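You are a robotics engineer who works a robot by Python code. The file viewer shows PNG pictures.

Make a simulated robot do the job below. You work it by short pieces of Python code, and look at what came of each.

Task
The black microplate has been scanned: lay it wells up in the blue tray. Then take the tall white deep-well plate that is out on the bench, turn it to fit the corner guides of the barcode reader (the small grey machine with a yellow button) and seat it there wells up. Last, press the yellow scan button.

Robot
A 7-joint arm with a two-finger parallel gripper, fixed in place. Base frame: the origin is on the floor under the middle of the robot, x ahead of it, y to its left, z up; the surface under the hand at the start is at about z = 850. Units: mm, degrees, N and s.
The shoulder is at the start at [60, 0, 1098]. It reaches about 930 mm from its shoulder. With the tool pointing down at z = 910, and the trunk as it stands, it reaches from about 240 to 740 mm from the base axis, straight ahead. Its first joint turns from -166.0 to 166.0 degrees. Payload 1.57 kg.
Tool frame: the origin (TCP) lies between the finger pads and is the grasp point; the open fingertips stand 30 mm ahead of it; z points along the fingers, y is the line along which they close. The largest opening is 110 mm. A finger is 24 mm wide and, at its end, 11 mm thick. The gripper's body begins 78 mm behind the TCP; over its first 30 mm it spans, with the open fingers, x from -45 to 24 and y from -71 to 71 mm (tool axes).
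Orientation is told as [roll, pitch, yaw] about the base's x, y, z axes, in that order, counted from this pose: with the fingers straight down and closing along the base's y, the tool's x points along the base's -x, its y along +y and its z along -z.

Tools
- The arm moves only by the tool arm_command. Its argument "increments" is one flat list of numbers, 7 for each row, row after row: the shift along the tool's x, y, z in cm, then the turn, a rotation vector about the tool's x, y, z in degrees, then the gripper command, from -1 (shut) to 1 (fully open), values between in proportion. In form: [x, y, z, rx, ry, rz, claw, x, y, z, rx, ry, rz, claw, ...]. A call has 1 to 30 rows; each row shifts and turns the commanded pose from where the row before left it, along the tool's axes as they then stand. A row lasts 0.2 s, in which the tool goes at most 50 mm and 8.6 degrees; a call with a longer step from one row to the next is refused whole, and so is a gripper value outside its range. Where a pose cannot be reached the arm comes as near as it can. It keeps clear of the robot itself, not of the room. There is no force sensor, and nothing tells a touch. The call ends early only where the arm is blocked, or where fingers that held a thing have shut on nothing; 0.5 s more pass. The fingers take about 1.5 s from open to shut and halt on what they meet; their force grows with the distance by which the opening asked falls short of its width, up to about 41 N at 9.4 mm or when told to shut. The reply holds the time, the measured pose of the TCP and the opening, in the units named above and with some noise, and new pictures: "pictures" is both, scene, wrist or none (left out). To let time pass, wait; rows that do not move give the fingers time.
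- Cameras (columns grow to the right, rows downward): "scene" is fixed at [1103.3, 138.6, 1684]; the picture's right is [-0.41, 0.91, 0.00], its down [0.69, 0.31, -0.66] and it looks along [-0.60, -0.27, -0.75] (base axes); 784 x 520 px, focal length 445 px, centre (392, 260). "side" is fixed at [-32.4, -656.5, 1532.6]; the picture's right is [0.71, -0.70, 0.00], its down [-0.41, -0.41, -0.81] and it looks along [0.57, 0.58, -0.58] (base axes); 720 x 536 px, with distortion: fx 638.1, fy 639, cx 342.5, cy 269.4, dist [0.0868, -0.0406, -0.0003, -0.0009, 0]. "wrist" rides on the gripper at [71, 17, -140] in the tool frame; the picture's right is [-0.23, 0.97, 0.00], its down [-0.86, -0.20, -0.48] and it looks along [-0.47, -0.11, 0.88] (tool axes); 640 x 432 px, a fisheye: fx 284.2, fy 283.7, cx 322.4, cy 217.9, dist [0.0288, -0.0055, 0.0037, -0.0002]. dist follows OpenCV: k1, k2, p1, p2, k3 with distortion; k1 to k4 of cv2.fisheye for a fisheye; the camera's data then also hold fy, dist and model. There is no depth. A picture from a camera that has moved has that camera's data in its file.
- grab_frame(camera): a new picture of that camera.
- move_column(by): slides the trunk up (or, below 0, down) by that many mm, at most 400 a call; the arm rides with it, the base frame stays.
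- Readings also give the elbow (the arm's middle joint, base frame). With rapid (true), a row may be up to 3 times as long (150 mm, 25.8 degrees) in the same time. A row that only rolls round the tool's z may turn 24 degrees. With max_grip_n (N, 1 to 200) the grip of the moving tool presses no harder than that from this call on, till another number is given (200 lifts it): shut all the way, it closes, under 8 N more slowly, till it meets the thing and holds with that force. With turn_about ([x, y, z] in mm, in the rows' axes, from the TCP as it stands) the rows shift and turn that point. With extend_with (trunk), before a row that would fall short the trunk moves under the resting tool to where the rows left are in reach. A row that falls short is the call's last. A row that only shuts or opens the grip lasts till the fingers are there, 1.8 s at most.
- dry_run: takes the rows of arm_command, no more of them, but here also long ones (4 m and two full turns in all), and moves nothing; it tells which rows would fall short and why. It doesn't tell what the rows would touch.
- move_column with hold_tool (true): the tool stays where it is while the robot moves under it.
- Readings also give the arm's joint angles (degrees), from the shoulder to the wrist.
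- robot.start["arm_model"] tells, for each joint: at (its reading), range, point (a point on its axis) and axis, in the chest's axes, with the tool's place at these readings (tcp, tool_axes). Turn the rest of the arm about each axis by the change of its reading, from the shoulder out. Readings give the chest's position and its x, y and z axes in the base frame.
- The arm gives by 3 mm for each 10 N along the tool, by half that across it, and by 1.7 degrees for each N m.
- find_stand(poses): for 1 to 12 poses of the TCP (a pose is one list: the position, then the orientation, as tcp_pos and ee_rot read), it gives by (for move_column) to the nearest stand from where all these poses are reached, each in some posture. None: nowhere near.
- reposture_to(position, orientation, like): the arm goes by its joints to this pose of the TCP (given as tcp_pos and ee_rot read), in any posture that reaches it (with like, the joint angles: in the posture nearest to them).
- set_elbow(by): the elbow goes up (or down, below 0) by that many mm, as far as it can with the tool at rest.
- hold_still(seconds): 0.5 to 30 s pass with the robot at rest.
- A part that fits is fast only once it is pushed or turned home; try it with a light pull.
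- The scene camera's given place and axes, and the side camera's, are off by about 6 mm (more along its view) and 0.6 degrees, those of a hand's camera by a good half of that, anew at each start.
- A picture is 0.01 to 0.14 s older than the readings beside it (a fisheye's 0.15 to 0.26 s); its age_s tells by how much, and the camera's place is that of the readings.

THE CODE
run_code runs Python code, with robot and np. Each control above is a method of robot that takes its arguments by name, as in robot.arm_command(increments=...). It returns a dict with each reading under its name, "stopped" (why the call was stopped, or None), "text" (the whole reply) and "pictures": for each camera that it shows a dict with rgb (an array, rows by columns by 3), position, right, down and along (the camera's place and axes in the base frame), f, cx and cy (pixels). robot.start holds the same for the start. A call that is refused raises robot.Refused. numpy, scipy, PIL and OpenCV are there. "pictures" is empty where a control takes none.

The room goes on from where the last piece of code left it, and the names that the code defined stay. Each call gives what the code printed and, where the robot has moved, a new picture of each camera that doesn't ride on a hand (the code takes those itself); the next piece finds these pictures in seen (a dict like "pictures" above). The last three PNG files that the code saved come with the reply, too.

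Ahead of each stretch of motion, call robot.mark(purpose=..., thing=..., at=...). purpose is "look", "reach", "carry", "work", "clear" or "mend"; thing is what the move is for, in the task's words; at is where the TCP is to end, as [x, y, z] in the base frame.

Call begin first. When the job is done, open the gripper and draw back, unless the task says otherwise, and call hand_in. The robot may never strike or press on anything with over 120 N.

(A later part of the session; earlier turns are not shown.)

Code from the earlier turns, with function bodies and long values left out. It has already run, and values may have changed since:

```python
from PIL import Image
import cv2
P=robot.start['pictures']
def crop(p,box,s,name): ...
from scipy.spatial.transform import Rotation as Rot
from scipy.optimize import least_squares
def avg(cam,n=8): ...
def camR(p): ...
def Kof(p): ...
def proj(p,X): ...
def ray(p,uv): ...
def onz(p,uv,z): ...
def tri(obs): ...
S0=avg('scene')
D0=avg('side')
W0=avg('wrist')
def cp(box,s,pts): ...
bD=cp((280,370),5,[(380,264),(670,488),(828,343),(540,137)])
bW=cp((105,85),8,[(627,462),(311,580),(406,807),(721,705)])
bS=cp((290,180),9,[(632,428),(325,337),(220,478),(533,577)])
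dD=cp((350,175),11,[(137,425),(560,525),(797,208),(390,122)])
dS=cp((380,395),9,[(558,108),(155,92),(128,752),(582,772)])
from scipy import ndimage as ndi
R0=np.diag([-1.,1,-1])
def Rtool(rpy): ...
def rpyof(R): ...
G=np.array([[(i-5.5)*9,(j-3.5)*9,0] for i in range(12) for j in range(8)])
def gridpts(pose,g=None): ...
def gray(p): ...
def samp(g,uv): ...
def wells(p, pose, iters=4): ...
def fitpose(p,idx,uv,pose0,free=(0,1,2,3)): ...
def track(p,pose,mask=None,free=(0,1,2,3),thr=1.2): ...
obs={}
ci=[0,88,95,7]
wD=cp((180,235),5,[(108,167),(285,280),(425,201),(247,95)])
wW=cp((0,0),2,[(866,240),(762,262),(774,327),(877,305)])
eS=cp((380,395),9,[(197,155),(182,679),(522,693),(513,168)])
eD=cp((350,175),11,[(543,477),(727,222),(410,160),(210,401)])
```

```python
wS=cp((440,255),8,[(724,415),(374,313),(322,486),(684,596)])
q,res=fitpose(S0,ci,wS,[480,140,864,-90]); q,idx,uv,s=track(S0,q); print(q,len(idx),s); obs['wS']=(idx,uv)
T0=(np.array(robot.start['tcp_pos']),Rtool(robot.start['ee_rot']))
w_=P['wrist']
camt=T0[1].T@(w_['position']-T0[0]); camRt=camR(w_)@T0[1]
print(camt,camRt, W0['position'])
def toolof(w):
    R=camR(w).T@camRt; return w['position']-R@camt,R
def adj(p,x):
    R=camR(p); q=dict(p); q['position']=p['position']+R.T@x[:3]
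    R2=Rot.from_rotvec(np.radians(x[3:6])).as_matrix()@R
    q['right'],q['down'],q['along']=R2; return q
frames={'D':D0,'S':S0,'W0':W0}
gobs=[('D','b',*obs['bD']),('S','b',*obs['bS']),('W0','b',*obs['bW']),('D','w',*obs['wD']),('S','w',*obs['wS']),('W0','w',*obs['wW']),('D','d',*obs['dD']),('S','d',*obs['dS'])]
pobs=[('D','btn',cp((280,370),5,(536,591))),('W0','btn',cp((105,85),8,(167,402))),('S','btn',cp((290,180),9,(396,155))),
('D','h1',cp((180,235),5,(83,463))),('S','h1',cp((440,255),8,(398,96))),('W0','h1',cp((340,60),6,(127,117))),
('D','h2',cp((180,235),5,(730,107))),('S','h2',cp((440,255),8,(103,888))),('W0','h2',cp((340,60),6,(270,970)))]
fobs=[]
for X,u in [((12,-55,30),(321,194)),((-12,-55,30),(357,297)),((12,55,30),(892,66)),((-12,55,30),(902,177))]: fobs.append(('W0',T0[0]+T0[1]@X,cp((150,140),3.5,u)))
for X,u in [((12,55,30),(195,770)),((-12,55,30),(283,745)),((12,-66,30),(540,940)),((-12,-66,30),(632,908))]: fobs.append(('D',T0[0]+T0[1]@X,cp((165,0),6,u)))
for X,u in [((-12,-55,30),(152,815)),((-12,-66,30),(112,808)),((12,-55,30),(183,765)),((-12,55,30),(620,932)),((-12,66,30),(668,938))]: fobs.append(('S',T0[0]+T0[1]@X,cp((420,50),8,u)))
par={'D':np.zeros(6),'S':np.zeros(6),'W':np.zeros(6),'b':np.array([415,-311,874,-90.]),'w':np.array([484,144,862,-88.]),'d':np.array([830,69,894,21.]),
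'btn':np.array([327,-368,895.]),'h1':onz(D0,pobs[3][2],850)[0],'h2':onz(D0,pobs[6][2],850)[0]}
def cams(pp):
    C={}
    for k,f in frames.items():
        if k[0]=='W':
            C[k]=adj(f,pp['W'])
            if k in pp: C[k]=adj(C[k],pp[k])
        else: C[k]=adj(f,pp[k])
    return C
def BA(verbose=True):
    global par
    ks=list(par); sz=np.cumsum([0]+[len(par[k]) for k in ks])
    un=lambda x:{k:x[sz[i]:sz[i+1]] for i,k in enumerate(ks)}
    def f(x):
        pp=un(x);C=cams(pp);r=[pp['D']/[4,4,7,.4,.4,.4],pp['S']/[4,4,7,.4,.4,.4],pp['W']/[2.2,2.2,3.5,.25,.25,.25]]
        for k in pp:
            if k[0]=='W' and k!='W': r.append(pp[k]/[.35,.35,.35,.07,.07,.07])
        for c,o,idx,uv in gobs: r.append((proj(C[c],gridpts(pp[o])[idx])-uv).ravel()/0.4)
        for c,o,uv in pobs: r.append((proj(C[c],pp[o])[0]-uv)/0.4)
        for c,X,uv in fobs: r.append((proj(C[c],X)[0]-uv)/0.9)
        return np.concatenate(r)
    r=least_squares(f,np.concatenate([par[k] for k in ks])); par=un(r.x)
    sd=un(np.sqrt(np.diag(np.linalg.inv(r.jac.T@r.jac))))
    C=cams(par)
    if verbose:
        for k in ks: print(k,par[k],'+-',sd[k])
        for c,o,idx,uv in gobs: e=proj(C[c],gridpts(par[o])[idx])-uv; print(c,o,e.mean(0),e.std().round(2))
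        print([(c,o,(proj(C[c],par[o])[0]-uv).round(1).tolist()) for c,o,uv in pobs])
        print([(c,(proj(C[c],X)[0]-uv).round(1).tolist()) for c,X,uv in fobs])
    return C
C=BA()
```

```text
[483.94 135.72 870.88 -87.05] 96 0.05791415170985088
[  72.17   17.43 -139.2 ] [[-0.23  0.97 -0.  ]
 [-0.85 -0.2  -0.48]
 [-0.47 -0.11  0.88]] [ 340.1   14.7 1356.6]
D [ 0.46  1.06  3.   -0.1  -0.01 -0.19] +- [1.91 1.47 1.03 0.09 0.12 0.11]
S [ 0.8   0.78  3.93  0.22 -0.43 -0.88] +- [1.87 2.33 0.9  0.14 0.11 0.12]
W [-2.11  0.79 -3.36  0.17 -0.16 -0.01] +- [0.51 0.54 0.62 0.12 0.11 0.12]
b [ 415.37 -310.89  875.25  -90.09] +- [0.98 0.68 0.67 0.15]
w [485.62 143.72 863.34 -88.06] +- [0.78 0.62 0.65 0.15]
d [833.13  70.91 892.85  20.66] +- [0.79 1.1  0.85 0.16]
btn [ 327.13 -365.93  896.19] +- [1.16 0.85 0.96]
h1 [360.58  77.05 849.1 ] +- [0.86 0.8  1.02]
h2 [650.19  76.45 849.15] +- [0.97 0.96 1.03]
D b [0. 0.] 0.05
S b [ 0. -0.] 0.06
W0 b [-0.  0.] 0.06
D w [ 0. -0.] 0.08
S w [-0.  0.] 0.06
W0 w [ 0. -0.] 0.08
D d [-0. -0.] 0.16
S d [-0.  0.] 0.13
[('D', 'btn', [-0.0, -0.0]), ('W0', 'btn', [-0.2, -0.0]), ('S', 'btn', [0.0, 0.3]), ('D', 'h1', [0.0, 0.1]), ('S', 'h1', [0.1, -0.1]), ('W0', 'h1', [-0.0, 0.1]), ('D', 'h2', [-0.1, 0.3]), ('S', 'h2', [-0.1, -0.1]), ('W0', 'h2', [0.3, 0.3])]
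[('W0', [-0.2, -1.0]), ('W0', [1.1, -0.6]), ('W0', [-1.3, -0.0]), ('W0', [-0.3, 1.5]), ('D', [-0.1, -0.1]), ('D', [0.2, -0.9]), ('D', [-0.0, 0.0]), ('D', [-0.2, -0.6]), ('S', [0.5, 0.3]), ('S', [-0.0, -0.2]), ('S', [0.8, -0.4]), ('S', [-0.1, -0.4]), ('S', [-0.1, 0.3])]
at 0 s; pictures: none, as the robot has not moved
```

```python
D,S,W=C['D'],C['S'],C['W0']
cD=lambda u:cp((280,370),5,u); cW=lambda u:cp((105,85),8,u); cS=lambda u:cp((290,180),9,u)
print('housing far +y top',tri([(D,cD((213,268))),(W,cW((632,280))),(S,cS((772,335)))]))
print('housing far -y top',tri([(D,cD((638,620))),(W,cW((160,478))),(S,cS((322,200)))]))
print('housing near -y top',tri([(D,cD((530,728))),(W,cW((107,332))),(S,cS((380,125)))]))
print('deck far +y',tri([(D,cD((517,84))),(W,cW((880,728))),(S,cS((600,705)))]))
print('deck far -y',tri([(D,cD((968,400))),(W,cW((390,882))),(S,cS((103,542)))]))
for z in [862,865]:
    print(onz(D,cp((410,290),5,[(52,260),(610,608),(888,348),(328,48)]),z)); print(onz(S,cp((225,255),8,[(945,290),(368,85),(72,462),(690,712)]),z))
def ortho(p,cx,cy,z,hw,hh,s=5):
    # image right = -y, image up = +x
    ys=cy+hw-(np.arange(int(2*hw*s))+.5)/s; xs=cx+hh-(np.arange(int(2*hh*s))+.5)/s
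    X,Y=np.meshgrid(xs,ys,indexing='ij'); uv=proj(p,np.c_[X.ravel(),Y.ravel(),np.full(X.size,z)]).reshape(*X.shape,2).astype(np.float32)
    return cv2.remap(p['rgb'],uv[...,0],uv[...,1],cv2.INTER_CUBIC)
def overlay(p,box,s,lines,name,gam=1):
    rgb=(255*(p['rgb']/255.)**gam).astype(np.uint8)
    im=Image.fromarray(rgb).crop(box); im=np.array(im.resize((int(im.width*s),int(im.height*s)),Image.BICUBIC))
    for L,col in lines:
        L=np.array(L,float); L=np.concatenate([np.linspace(L[i],L[i+1],12) for i in range(len(L)-1)])
        uv=(proj(p,L)+.5-box[:2])*s-.5
        cv2.polylines(im,[np.round(uv*16).astype(np.int32)],False,col,1,cv2.LINE_AA,4)
    Image.fromarray(im).save(name)
def rect(pose,a,b,dz): return gridpts(pose,np.array([[a,b,dz],[-a,b,dz],[-a,-b,dz],[a,-b,dz],[a,b,dz]],float))
L=[(rect(par['b'],63.9,42.75,-14.4),(255,0,0)),(rect(par['b'],62,41,0),(0,255,255))]
overlay(D,(330,380,480,500),8,L,'a.png',.7)
overlay(W,(125,115,225,205),11,L,'b.png',.7)
overlay(S,(298,200,388,265),12,L,'c.png',.7)
```

```text
housing far +y top (array([ 344.39, -237.29,  886.42]), [array([-1., -0.]), array([0.3, 0.1]), array([-0.5, -0.1])])
housing far -y top (array([ 343.5 , -383.49,  887.04]), [array([ 0.1, -0.1]), array([ 0.1, -0.2]), array([-0.1, -0.1])])
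housing near -y top (array([ 305.22, -384.04,  885.97]), [array([-0.1,  0.3]), array([0.1, 0.3]), array([ 0.1, -0.1])])
deck far +y (array([ 468.83, -232.13,  857.8 ]), [array([-0.9,  0.5]), array([0.1, 0.7]), array([-0.2, -0.1])])
deck far -y (array([ 469.12, -389.14,  858.94]), [array([-0.4,  0.2]), array([0.2, 0.1]), array([-0.2, -0.1])])
[[ 578.68 -211.71  862.  ]
 [ 577.1  -408.23  862.  ]
 [ 724.83 -411.08  862.  ]
 [ 726.94 -209.42  862.  ]]
[[ 575.27 -213.83  862.  ]
 [ 574.13 -410.47  862.  ]
 [ 722.93 -409.4   862.  ]
 [ 724.99 -211.66  862.  ]]
[[ 575.94 -213.7   865.  ]
 [ 574.37 -409.34  865.  ]
 [ 721.44 -412.18  865.  ]
 [ 723.54 -211.42  865.  ]]
[[ 577.2  -212.54  865.  ]
 [ 576.06 -408.46  865.  ]
 [ 724.32 -407.39  865.  ]
 [ 726.36 -210.37  865.  ]]
at 0 s; pictures: a.png, b.png, c.png
```

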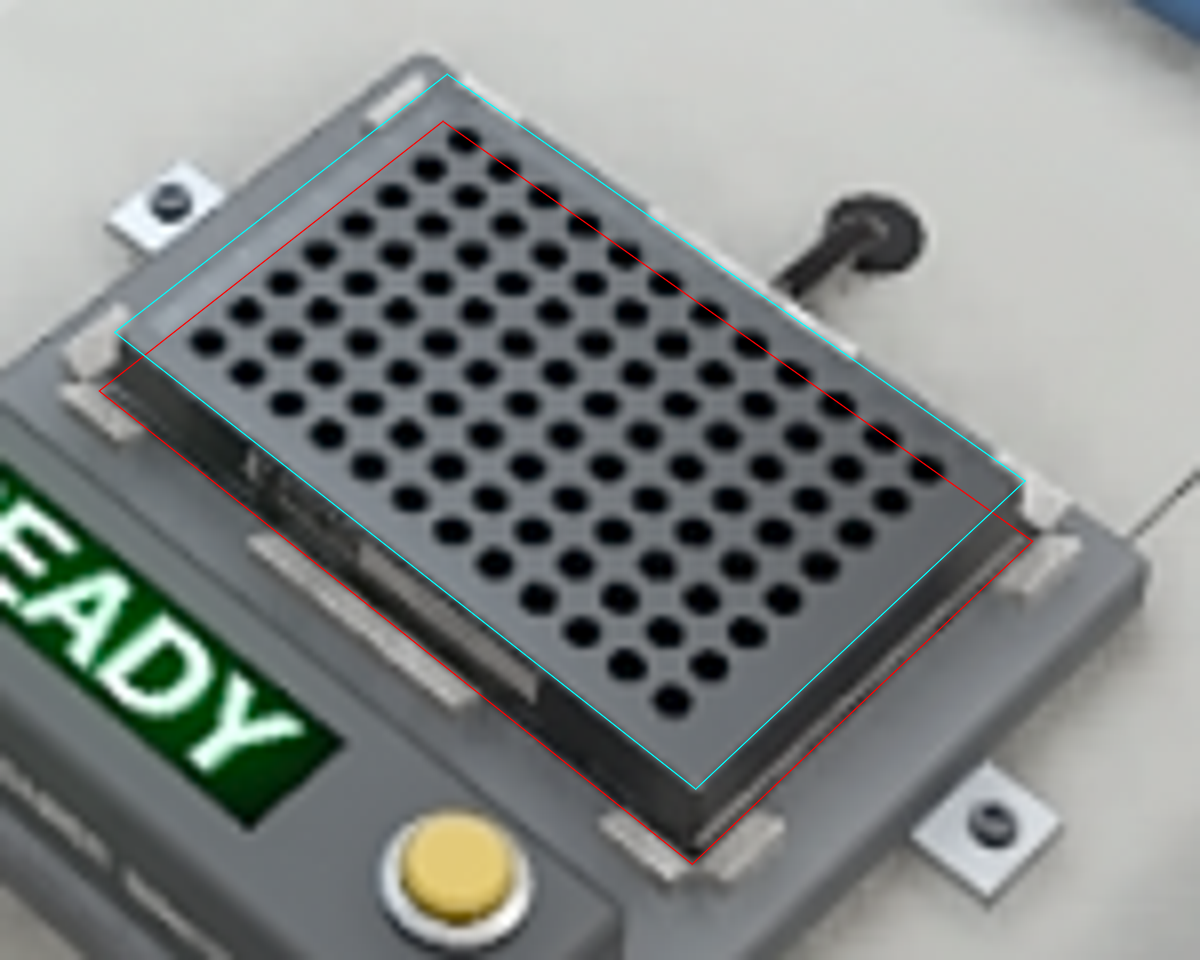

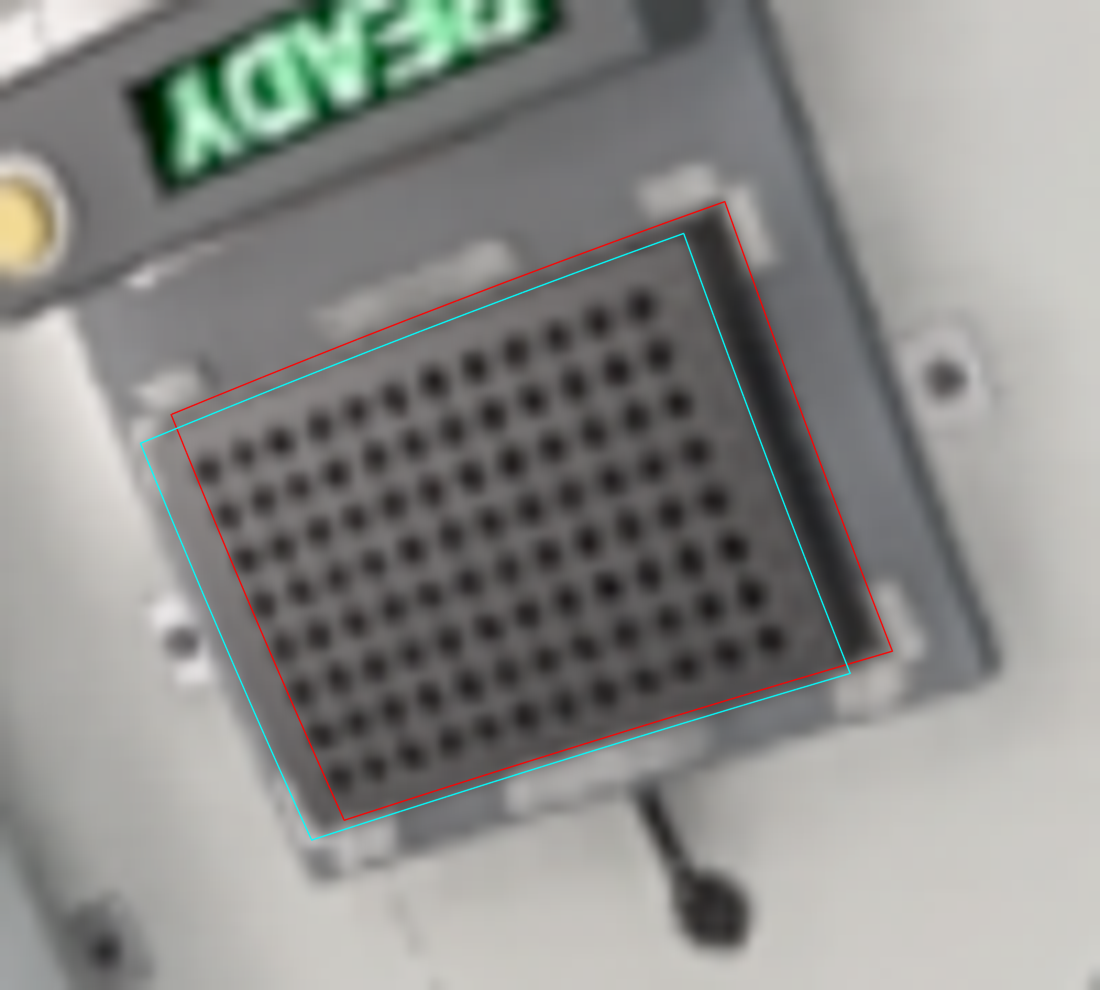

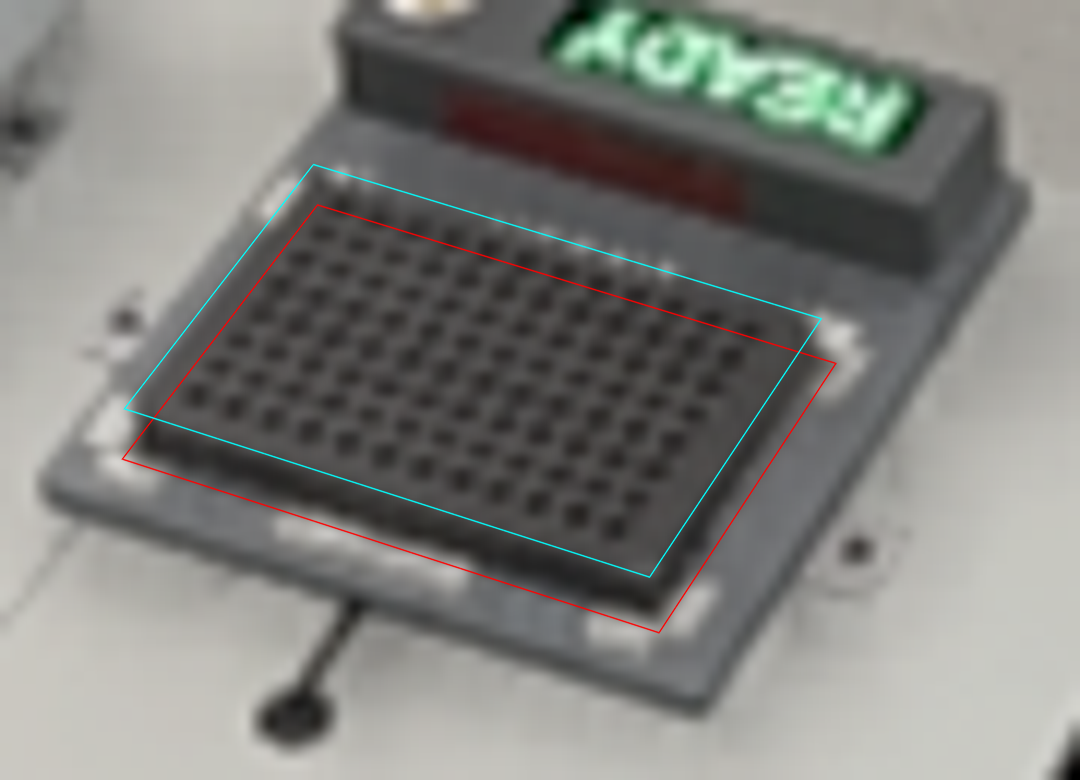

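```python
from scipy.spatial.transform import Slerp
cmd={'p':np.array([412.3,-2.2,1217.1]),'R':Rtool([0,0,0.0]),'g':110.}
def torows(poses,start=None):
    p,R=(cmd['p'],cmd['R']) if start is None else start; rows=[]
    for q,Q,g in poses:
        rows+=list(R.T@(np.array(q)-p)/10)+list(Rot.from_matrix(R.T@Q).as_rotvec(degrees=True))+[float(np.clip(g/55-1,-1,1))]
        p,R=np.array(q,float),Q
    return [float(x) for x in rows]
AM=robot.start['arm_model']
def fk(q,chest=np.array([0,0,1098.])):
    R=np.eye(3);t=np.zeros(3);pts=[]
    for a,pt,ax,qq in zip(AM['at'],AM['point'],AM['axis'],q):
        pt=np.array(pt);ax=np.array(ax)/np.linalg.norm(ax);pts.append(R@pt+t+chest)
        r=Rot.from_rotvec(ax*np.radians(qq-a)).as_matrix(); t=t+R@(pt-r@pt);R=R@r
    return R@AM['tcp']+t+chest,R@np.array(AM['tool_axes']).T,np.array(pts)
plan=[([415.4,-310.9,960],[0,0,-90]),([415.4,-310.9,897],[0,0,-90]),([415.4,-310.9,935],[0,0,-90]),([650,-305,925],[0,0,-90]),([650,-305,888],[0,0,-90]),([650,-305,940],[0,0,-90]),([700,-100,980],[0,-15,-30]),
([785,53,955],[0,-30,20.7]),([810,62,900],[0,-30,20.7]),([800,58,960],[0,-30,20.7]),([415,-287,950],[0,-30,-90]),([415,-287,910],[0,-30,-90]),([415,-270,990],[0,-30,-90]),([327,-366,950],[0,0,-90]),([327,-366,920],[0,0,-90])]
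print(robot.dry_run(increments=torows([(p,Rtool(r),98) for p,r in plan]))['text'])
u=np.array([np.cos(np.radians(20.66)),np.sin(np.radians(20.66)),0])
for pitch in [-20,-22,-25,-28,-30,-35]:
    for back in [10,20,30]:
        p=par['d'][:3]-u*back; p[2]=895
        wr=p-Rtool([0,pitch,20.66])[:,2]*243
        print(pitch,back,np.linalg.norm(wr-[60,0,1098]).round(),robot.find_stand(poses=[[*p,0,pitch,20.66]])['text'])
print(np.linalg.norm(np.diff(np.array(AM['point']),axis=0),axis=1))
```

```text
every row is in reach
-20 10 688.0 by: None
-20 20 678.0 by: None
-20 30 668.0 by: None
-22 10 680.0 by: None
-22 20 670.0 by: None
-22 30 661.0 by: None
-25 10 669.0 by: None
-25 20 659.0 by: None
-25 30 650.0 by: 0.0
-28 10 658.0 by: None
-28 20 648.0 by: 0.0
-28 30 639.0 by: 0.0
-30 10 651.0 by: 0.0
-30 20 641.0 by: 0.0
-30 30 632.0 by: 0.0
-35 10 634.0 by: 0.0
-35 20 624.0 by: 0.0
-35 30 615.0 by: 0.0
[164.1  156.37 160.76 295.23  77.25  70.  ]
at 0 s; pictures: scene, side
```

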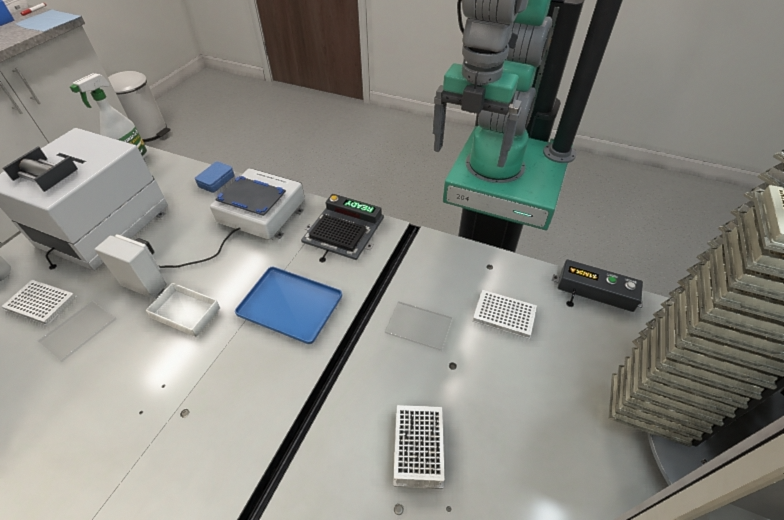

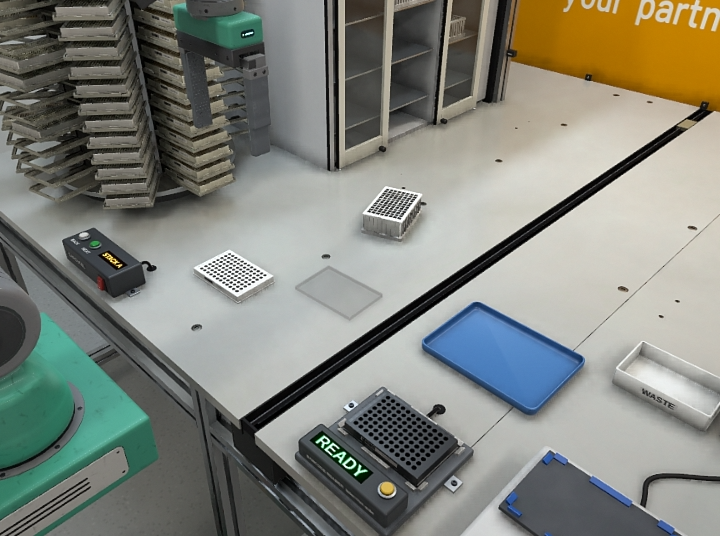

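```python
from scipy.interpolate import PchipInterpolator
def path(wps,v=40,wv=7.5,ramp=2.0):
    # wps: (pos,rpy,gap[,speed mm/row]); smooth, no overshoot
    K=[np.r_[cmd['p'],rpyof(cmd['R']),cmd['g']]]+[np.r_[w[0],w[1],w[2]] for w in wps]; K=np.array(K,float)
    vs=[w[3] if len(w)>3 else v for w in wps]
    ang=lambda a,b:np.degrees(Rot.from_matrix(Rtool(a).T@Rtool(b)).magnitude())
    dl=[max(np.linalg.norm(K[i+1,:3]-K[i,:3])/v,ang(K[i,3:6],K[i+1,3:6])/wv,1e-3) for i in range(len(wps))]
    s=np.r_[0,np.cumsum(dl)]; f=PchipInterpolator(s,K); ss=np.linspace(0,s[-1],500); Q=f(ss)
    vv=np.array(vs)[np.clip(np.searchsorted(s,ss[1:])-1,0,len(vs)-1)]
    dt=np.maximum(np.linalg.norm(np.diff(Q[:,:3],axis=0),axis=1)/vv,[ang(Q[i,3:6],Q[i+1,3:6])/wv for i in range(len(Q)-1)])+1e-9
    tt=np.r_[0,np.cumsum(dt)]; n=1
    while True:
        k=np.arange(n); sp=np.minimum(1,np.minimum(k+1,n-k)/(ramp+1))
        if sp.sum()>=tt[-1]: break
        n+=1
    Q=f(np.interp(np.cumsum(sp)/sp.sum()*tt[-1],tt,ss))
    return [(q[:3],Rtool(q[3:6]),q[6]) for q in Q]
def run(poses,**kw):
    global last
    last=robot.arm_command(increments=torows(poses),**kw)
    cmd['p'],cmd['R'],cmd['g']=np.array(poses[-1][0],float),poses[-1][1],poses[-1][2]
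    print(len(poses),'rows; cmd',cmd['p'],rpyof(cmd['R']),'stopped',last['stopped']); print(last['text']); return last
ps=path([([415.4,-295,1020],[0,0,-84],99),([415.4,-310.9,950],[0,0,-90],99)])
print(len(ps),robot.dry_run(increments=torows(ps))['text'])
robot.mark(purpose='reach',thing='black microplate',at=[415.4,-310.9,897])
r=run(ps)
W1=avg('wrist');D1=avg('side');S1=avg('scene')
print(toolof(W1)[0],rpyof(toolof(W1)[1]),W1['age_s'])
crop(W1,(0,0,640,432),2,'a.png')
```

```text
16 every row is in reach
16 rows; cmd [ 415.4 -310.9  950. ] [  0.   0. -90.] stopped None
t: 4.6
tcp_pos: [417.4, -309.7, 950.1]
ee_rot: [-0.1, -0.2, -90.0]
finger_gap: 100.2
joint angles: [41.0, 9.3, 24.1, 89.6, 0.2, 57.1, 48.9]
elbow: [166.1, -90.4, 1363.1]
joints allow a turn about the tool's z of: [120.0, -220.0]
trunk travel left (down, up): [-505.0, 85.0]
chest position: [-0.5, -0.2, 1097.6]
chest axes: [[1.0, 0.0, 0.0], [0.0, 1.0, 0.0], [0.0, 0.0, 1.0]]
[ 415.7  -310.91  950.11] [ -0.15  -0.05 -89.93] 0.234
at 5 s; pictures: scene, side, a.png
```

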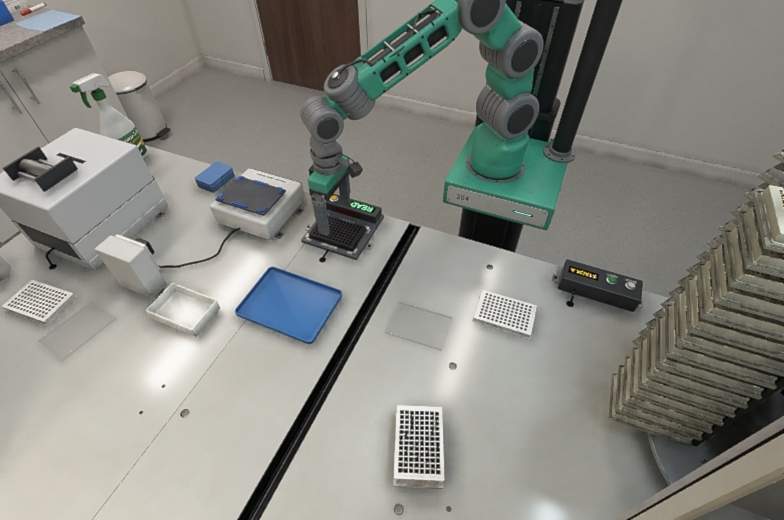

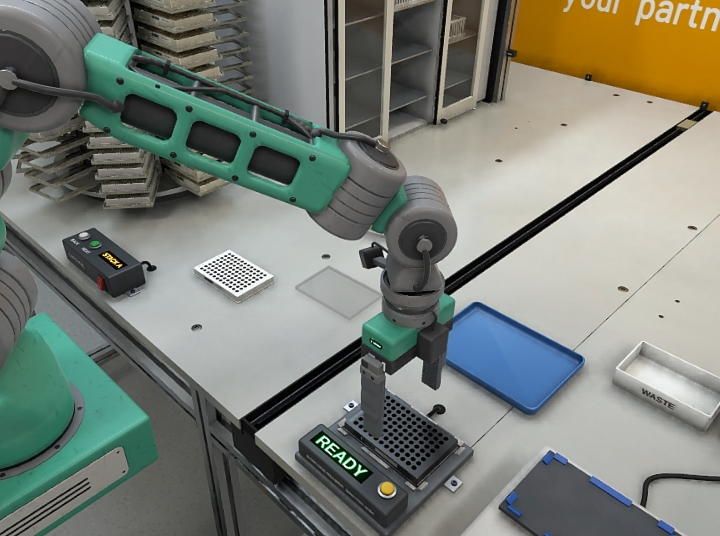

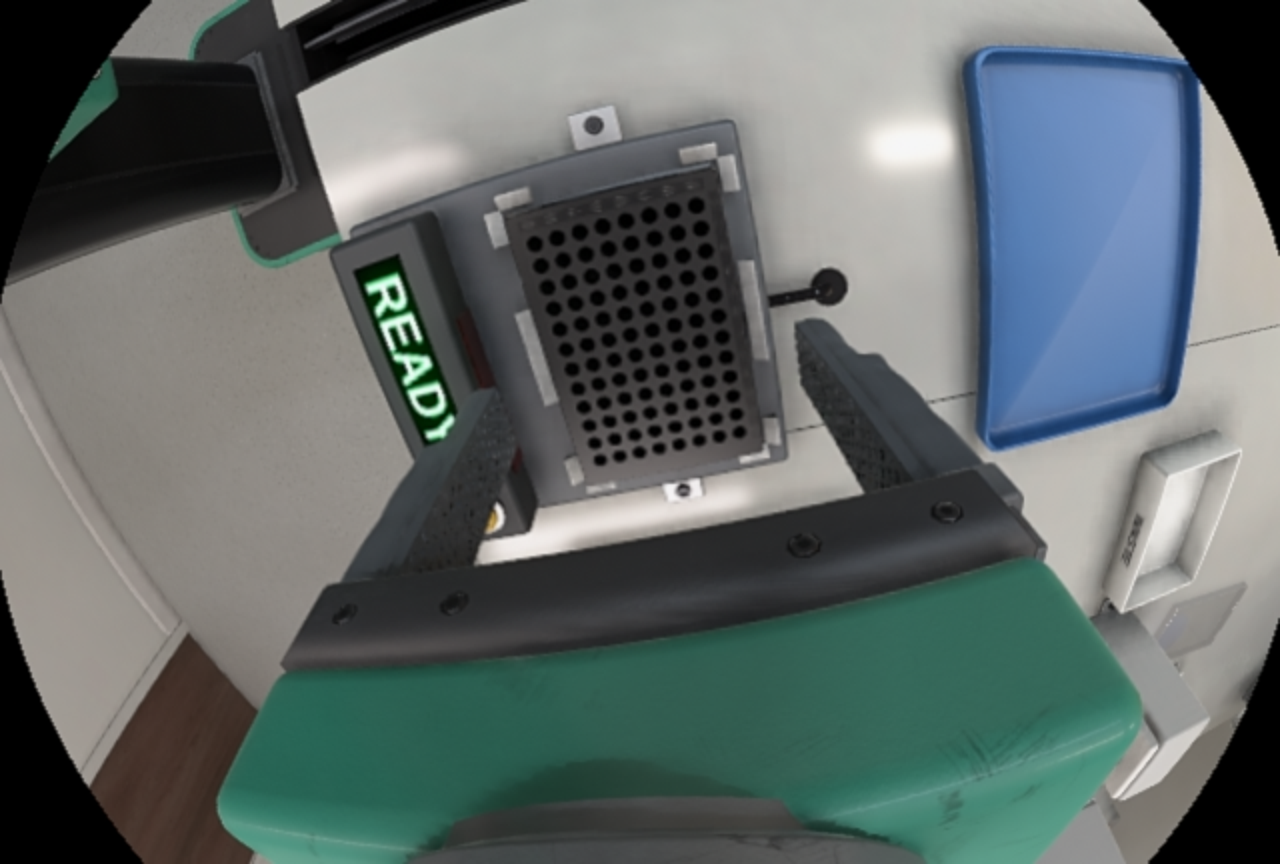

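```python
W1=avg('wrist');D1=avg('side');S1=avg('scene')
print(toolof(W1)[0],rpyof(toolof(W1)[1]))
print([robot.grab_frame(camera='wrist')['pictures']['wrist']['position'] for _ in range(4)])
q,idx,uv,s=track(adj(W1,par['W']),par['b']); print(q,len(idx),s)
frames['W1']=W1; gobs.append(('W1','b',idx,uv)); par['W1']=np.zeros(6)
C=BA()
crop(W1,(230,45,410,260),5,'a.png')
crop(D1,(340,340,470,500),7,'b.png')
```

```text
[ 415.7  -310.91  950.11] [ -0.15  -0.05 -89.93]
[array([ 433.4, -238.6, 1089.2]), array([ 433.4, -238.6, 1089.2]), array([ 433.4, -238.6, 1089.2]), array([ 433.4, -238.6, 1089.2])]
[ 413.68 -311.6   874.92  -90.1 ] 96 0.04897859967395532
D [-0.71  1.56  2.26 -0.1  -0.07 -0.3 ] +- [1.63 1.35 0.81 0.08 0.11 0.07]
S [-0.44  1.31  4.11  0.15 -0.5  -0.95] +- [1.63 2.28 0.73 0.13 0.09 0.11]
W [-1.81  0.92 -3.77  0.11 -0.07 -0.11] +- [0.42 0.49 0.53 0.1  0.07 0.09]
b [ 414.03 -311.18  875.3   -90.22] +- [0.46 0.4  0.56 0.11]
w [485.33 143.54 863.38 -88.18] +- [0.71 0.41 0.65 0.12]
d [832.84  70.07 892.58  20.55] +- [0.7  0.88 0.81 0.14]
btn [ 325.65 -366.1   896.36] +- [0.67 0.61 0.86]
h1 [360.1   77.11 849.21] +- [0.77 0.64 1.02]
h2 [649.79  75.91 849.03] +- [0.89 0.79 1.02]
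W1 [ 0.14 -0.07 -0.13 -0.01 -0.03 -0.  ] +- [0.33 0.32 0.3  0.06 0.06 0.06]
D b [-0.  0.] 0.05
S b [ 0. -0.] 0.06
W0 b [-0. -0.] 0.06
D w [ 0.01 -0.  ] 0.08
S w [ 0. -0.] 0.06
W0 w [ 0. -0.] 0.08
D d [-0. -0.] 0.16
S d [-0.  0.] 0.13
W1 b [ 0. -0.] 0.05
[('D', 'btn', [-0.0, -0.0]), ('W0', 'btn', [-0.2, -0.0]), ('S', 'btn', [0.0, 0.3]), ('D', 'h1', [-0.0, 0.0]), ('S', 'h1', [0.1, -0.1]), ('W0', 'h1', [-0.1, 0.1]), ('D', 'h2', [-0.1, 0.3]), ('S', 'h2', [-0.1, -0.1]), ('W0', 'h2', [0.3, 0.3])]
[('W0', [0.0, -0.7]), ('W0', [1.3, -0.4]), ('W0', [-1.6, 0.0]), ('W0', [-0.5, 1.5]), ('D', [-0.0, -0.1]), ('D', [0.3, -1.0]), ('D', [0.2, -0.1]), ('D', [-0.1, -0.8]), ('S', [0.5, 0.5]), ('S', [-0.1, 0.0]), ('S', [0.7, -0.2]), ('S', [-0.2, -0.2]), ('S', [-0.2, 0.4])]
at 5 s; pictures: a.png, b.png
```

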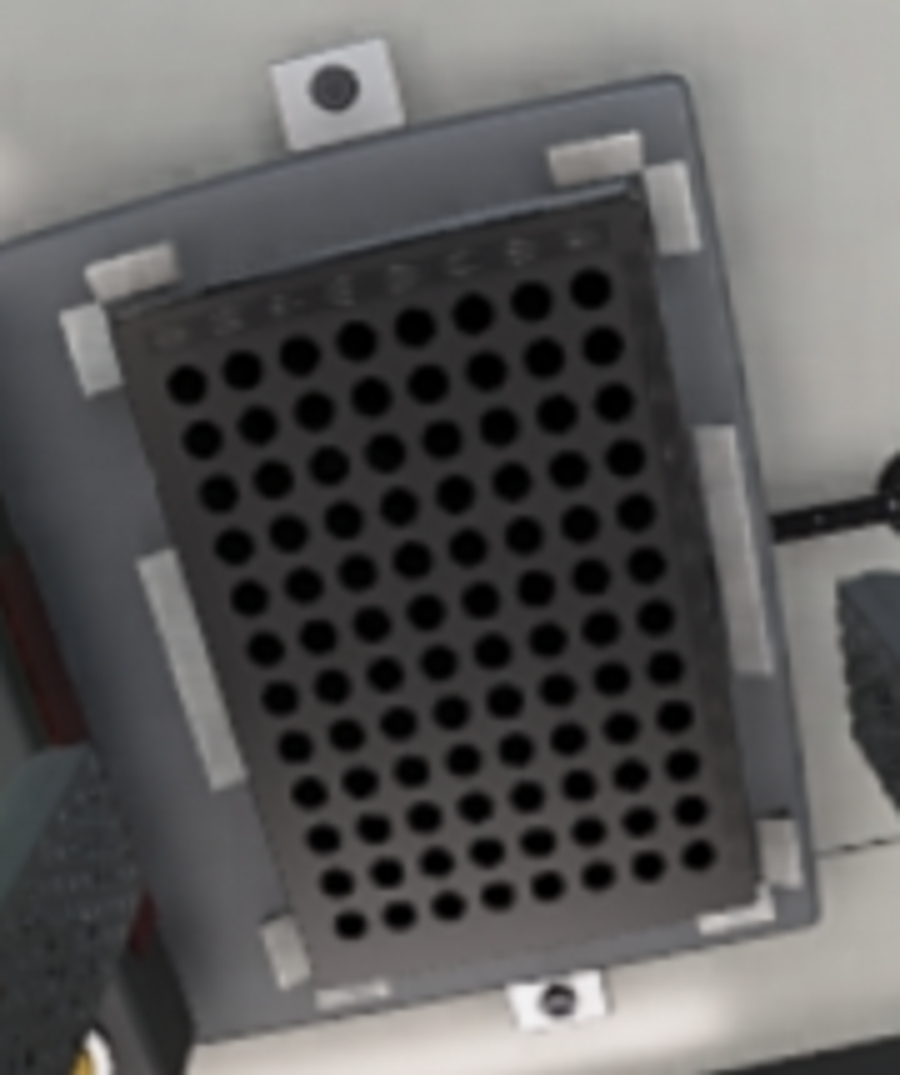

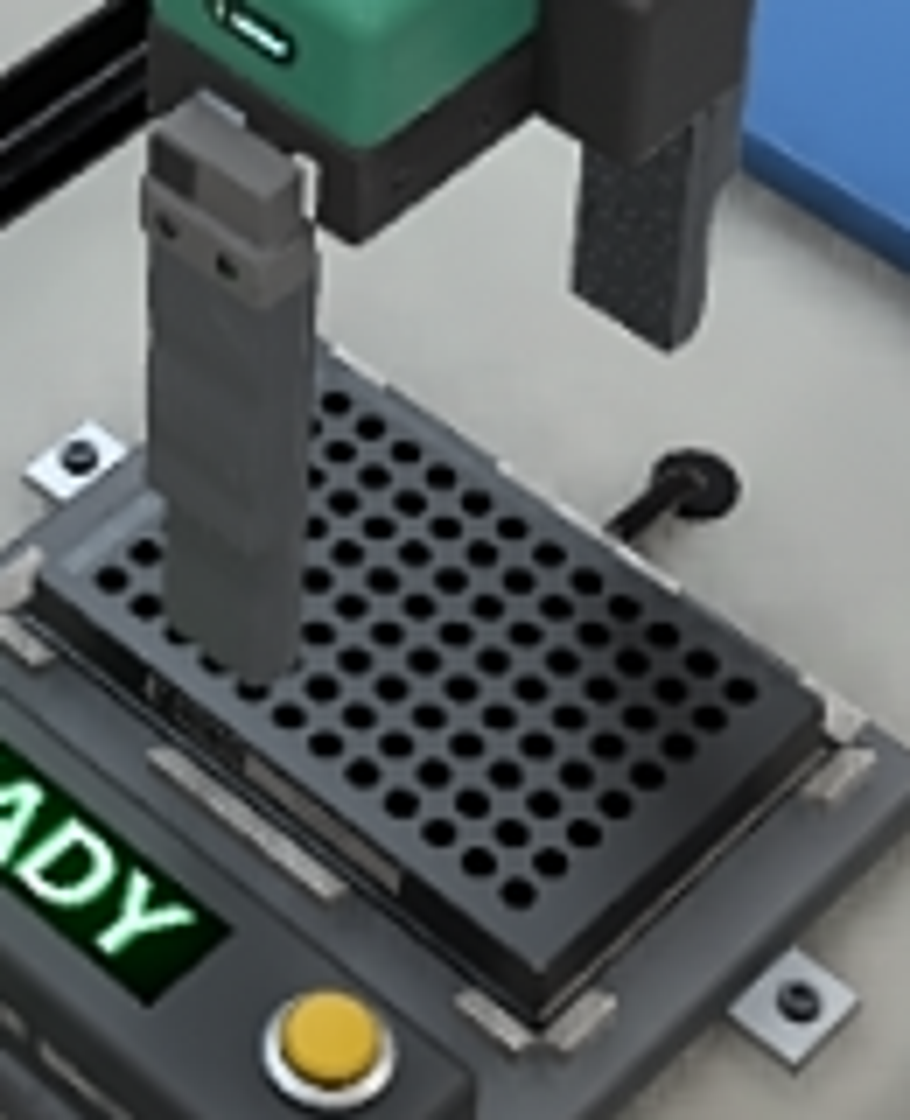

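```python
T1=toolof(W1)
for X,u in [((12,50.1,30),(574,291)),((-12,50.1,30),(668,353)),((-12,-61.1,30),(262,688)),((12,-61.1,30),(165,615))]: fobs.append(('D',T1[0]+T1[1]@X,cp((340,340),7,u)))
C=BA(); D,S,W=C['D'],C['S'],C['W1']
a=lambda u:cp((230,45),5,u); b=lambda u:cp((340,340),7,u); c=lambda u:cp((330,380),8,u)
for n,u,v in [('near mid +y',a((138,560)),b((148,756))),('near mid -y',a((213,791)),b((328,897))),('far mid +y',a((733,426)),b((500,460))),('far mid -y',a((772,670)),b((682,583))),
 ('+y far a',a((548,147)),c((365,120))),('+y far b',a((639,131)),c((420,73))),('+y near a',a((85,267)),c((65,350))),('+y near b',a((172,242)),c((123,303))),('near +y a',a((60,314)),c((62,392))),('near -y',a((262,928)),b((456,997))),('far -y',a((800,883)),b((865,718)))]:
    X,e=tri([(W,u),(D,v)]); print(n,X,X-par['b'][:3],e)
```

```text
D [-1.11  1.46  2.49 -0.1  -0.08 -0.32] +- [1.57 1.32 0.78 0.08 0.1  0.07]
S [-0.59  1.41  4.29  0.14 -0.53 -0.95] +- [1.57 2.27 0.69 0.12 0.08 0.1 ]
W [-1.99  0.88 -3.97  0.1  -0.1  -0.14] +- [0.4  0.48 0.48 0.09 0.07 0.09]
b [ 413.84 -310.84  875.45  -90.24] +- [0.39 0.35 0.49 0.11]
w [485.25 143.74 863.61 -88.2 ] +- [0.7  0.39 0.6  0.12]
d [832.66  70.19 892.73  20.53] +- [0.69 0.84 0.77 0.13]
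btn [ 325.47 -365.71  896.49] +- [0.62 0.57 0.82]
h1 [360.01  77.33 849.46] +- [0.77 0.63 0.98]
h2 [649.66  76.08 849.24] +- [0.88 0.77 0.98]
W1 [ 0.   -0.15 -0.18 -0.02 -0.01 -0.  ] +- [0.31 0.32 0.3  0.06 0.06 0.06]
D b [0. 0.] 0.04
S b [ 0. -0.] 0.06
W0 b [ 0. -0.] 0.06
D w [ 0. -0.] 0.08
S w [0. 0.] 0.06
W0 w [ 0. -0.] 0.08
D d [-0. -0.] 0.16
S d [-0.  0.] 0.13
W1 b [ 0. -0.] 0.05
[('D', 'btn', [-0.0, -0.0]), ('W0', 'btn', [-0.2, -0.0]), ('S', 'btn', [0.0, 0.3]), ('D', 'h1', [-0.0, 0.1]), ('S', 'h1', [0.1, -0.1]), ('W0', 'h1', [-0.0, 0.1]), ('D', 'h2', [-0.1, 0.3]), ('S', 'h2', [-0.1, -0.1]), ('W0', 'h2', [0.3, 0.3])]
[('W0', [0.2, -0.6]), ('W0', [1.5, -0.3]), ('W0', [-1.6, 0.2]), ('W0', [-0.5, 1.5]), ('D', [0.1, -0.0]), ('D', [0.4, -0.9]), ('D', [0.3, -0.0]), ('D', [0.1, -0.6]), ('S', [0.4, 0.5]), ('S', [-0.2, 0.1]), ('S', [0.6, -0.1]), ('S', [-0.3, -0.2]), ('S', [-0.3, 0.5]), ('D', [-1.3, -0.8]), ('D', [-0.3, -0.2]), ('D', [-0.1, 0.4]), ('D', [-0.8, -0.3])]
near mid +y [ 363.58 -288.58  865.69] [-50.25  22.26  -9.76] [array([0., 0.]), array([-0., -0.])]
near mid -y [ 363.43 -332.68  866.47] [-50.41 -21.84  -8.98] [array([0.1, 0.1]), array([-0.1,  0. ])]
far mid +y [ 464.   -288.74  866.29] [50.17 22.1  -9.15] [array([-0.3, -0.1]), array([ 0.2, -0. ])]
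far mid -y [ 464.31 -332.72  866.1 ] [ 50.47 -21.88  -9.35] [array([0.3, 0.2]), array([-0.2,  0.1])]
+y far a [ 444.65 -239.3   864.67] [ 30.81  71.55 -10.78] [array([0.1, 0.1]), array([-0.1,  0. ])]
+y far b [ 458.71 -239.6   866.17] [44.87 71.24 -9.28] [array([0.1, 0.1]), array([-0.1,  0. ])]
+y near a [ 370.17 -239.4   866.24] [-43.66  71.44  -9.2 ] [array([0.4, 0.3]), array([-0.3, -0.1])]
+y near b [ 384.51 -239.3   865.98] [-29.33  71.54  -9.47] [array([-0., -0.]), array([0., 0.])]
near +y a [ 363.8  -245.38  866.03] [-50.04  65.47  -9.42] [array([0.2, 0.1]), array([-0.1, -0. ])]
near -y [ 363.67 -362.06  866.58] [-50.17 -51.22  -8.87] [array([0.1, 0.1]), array([-0.1,  0. ])]
far -y [ 463.66 -376.07  865.65] [ 49.82 -65.23  -9.8 ] [array([-0.1, -0. ]), array([ 0.1, -0. ])]
at 5 s; pictures: none, as the robot has not moved
```

```python
NEST=par['b'].copy()
robot.mark(purpose='reach',thing='black microplate',at=[413.8,-310.8,897.5])
ps=path([([413.7,-310.8,915],[0,0,-90.2],99,20),([413.7,-310.8,897.5],[0,0,-90.2],99,12)])
ps+=[ps[-1],(ps[-1][0],ps[-1][1],0)]
r=run(ps,max_grip_n=20)
W2=avg('wrist');D2=avg('side')
T2=toolof(W2);print(T2[0],rpyof(T2[1]))
q,idx,uv,s=track(adj(W2,par['W']),par['b']); print(q,len(idx),s)
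crop(W2,(100,0,540,320),2.5,'a.png')
crop(D2,(320,360,480,520),6,'b.png')
```

```text
8 rows; cmd [ 413.7 -310.8  897.5] [  0.    0.  -90.2] stopped None
t: 7.9
tcp_pos: [413.9, -310.8, 897.4]
ee_rot: [0.0, -0.1, -89.9]
finger_gap: 81.5
joint angles: [41.3, 12.4, 27.0, 90.1, 0.1, 50.4, 48.6]
elbow: [182.2, -105.2, 1346.0]
joints allow a turn about the tool's z of: [120.0, -220.0]
trunk travel left (down, up): [-505.0, 85.0]
chest position: [-0.4, -0.2, 1097.6]
chest axes: [[1.0, 0.0, -0.0001], [0.0, 1.0, 0.0], [0.0001, 0.0, 1.0]]
[ 410.93 -311.07  897.9 ] [ -0.08  -0.06 -89.81]
[ 410.93 -309.86  875.72  -90.22] 96 0.06711918822279705
at 8 s; pictures: scene, side, a.png, b.png
```

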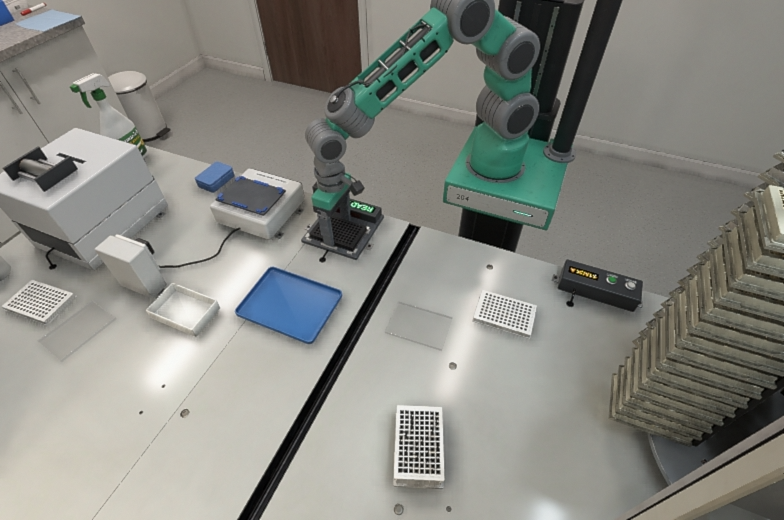

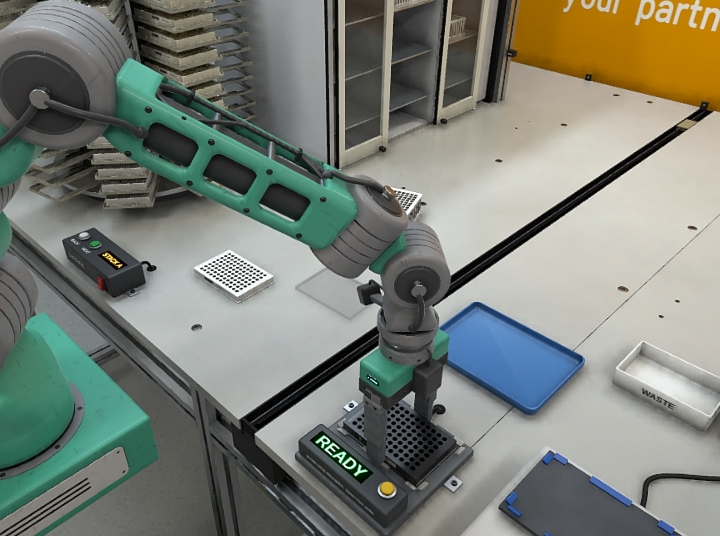

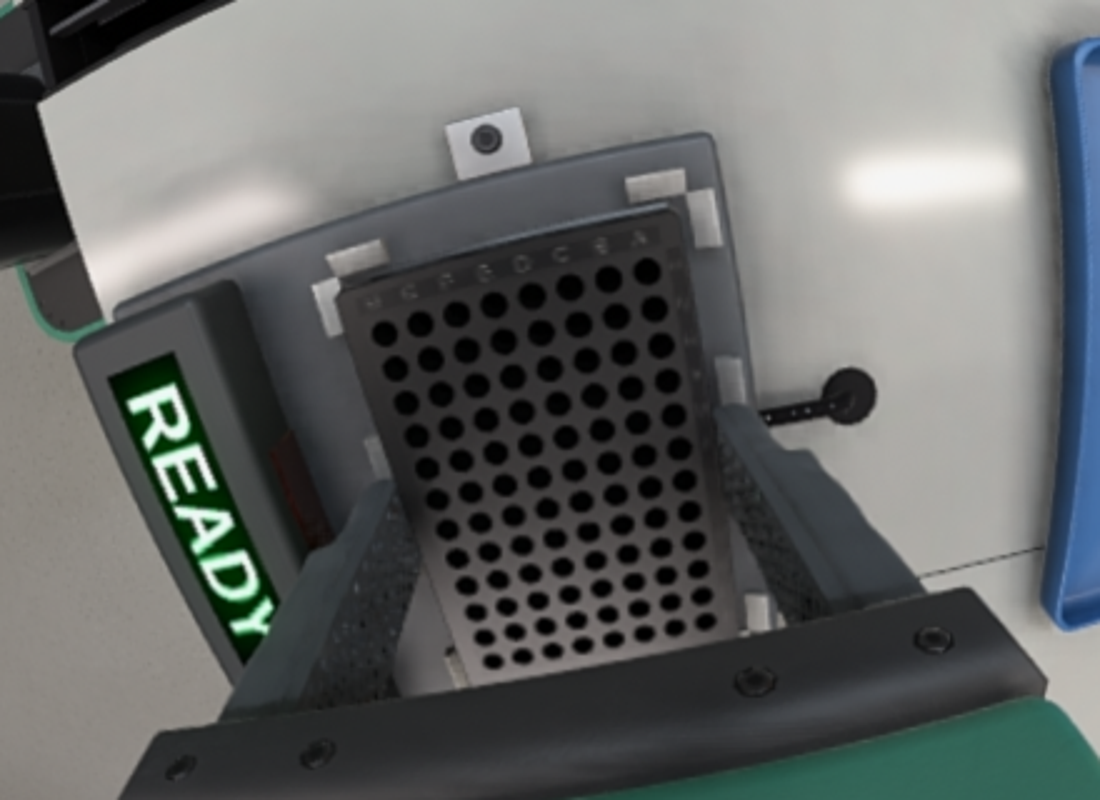

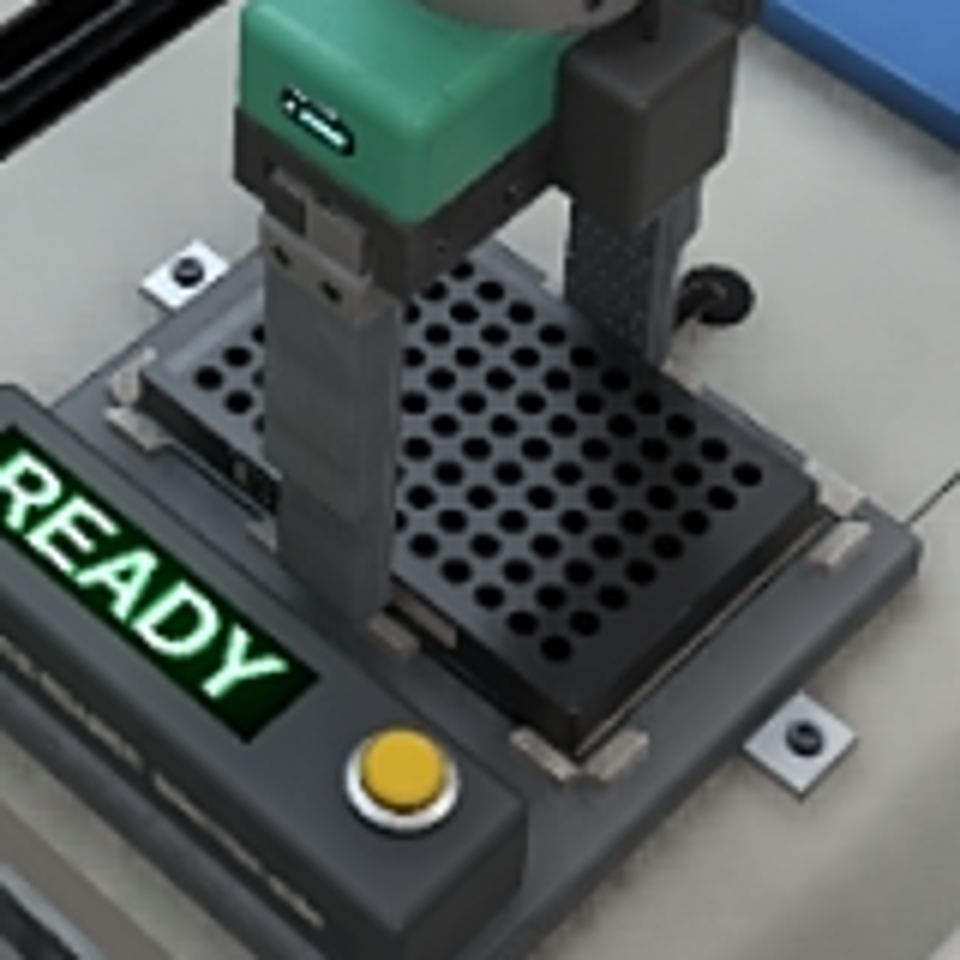

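```python
q,idx,uv,s=track(adj(D2,par['D']),par['b'],free=(0,1,3),thr=.6); print(q,len(idx),s)
ims=[]
for n,p in [('D',C['D']),('S',C['S']),('W1',C['W1'])]:
    o=ortho(p,649,-310,852,110,85,3); ims.append(o)
    g=o.astype(float).mean(2)
    # diagonal crease: find offset
    out=[]
    for t in [-40,-20,0,20,40]:
        offs=np.arange(-12,12.1,.25); prof=[]
        ts=np.linspace(t-10,t+10,41); d=np.array([0.58,0.815]); nn=np.array([0.815,-0.58])
        gg=gray(p)
        X=np.array([[*(np.array([649,-310])+d*a+nn*b),852] for b in offs for a in ts])
        prof=samp(gg,proj(p,X)).reshape(len(offs),-1).mean(1)
        dp=ndi.gaussian_filter1d(prof,3,order=1); dp=np.abs(dp-np.median(dp)); out.append(offs[dp.argmax()])
    rr=np.array([649,-310,852])-p['position']
    print(n,out,'d(offset)/dz',(rr[:2]@nn)/rr[2])
Image.fromarray(np.vstack(ims)).save('a.png')
```

```text
[ 412.27 -310.21  875.45  -90.2 ] 51 0.07849042055272241
D [np.float64(5.5), np.float64(5.75), np.float64(5.5), np.float64(6.0), np.float64(6.25)] d(offset)/dz -0.5240303457781365
S [np.float64(3.25), np.float64(3.25), np.float64(4.0), np.float64(5.0), np.float64(5.5)] d(offset)/dz 0.1324765975122659
W1 [np.float64(6.75), np.float64(6.75), np.float64(7.0), np.float64(7.25), np.float64(7.25)] d(offset)/dz -0.9099687203140003
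at 8 s; pictures: a.png
```

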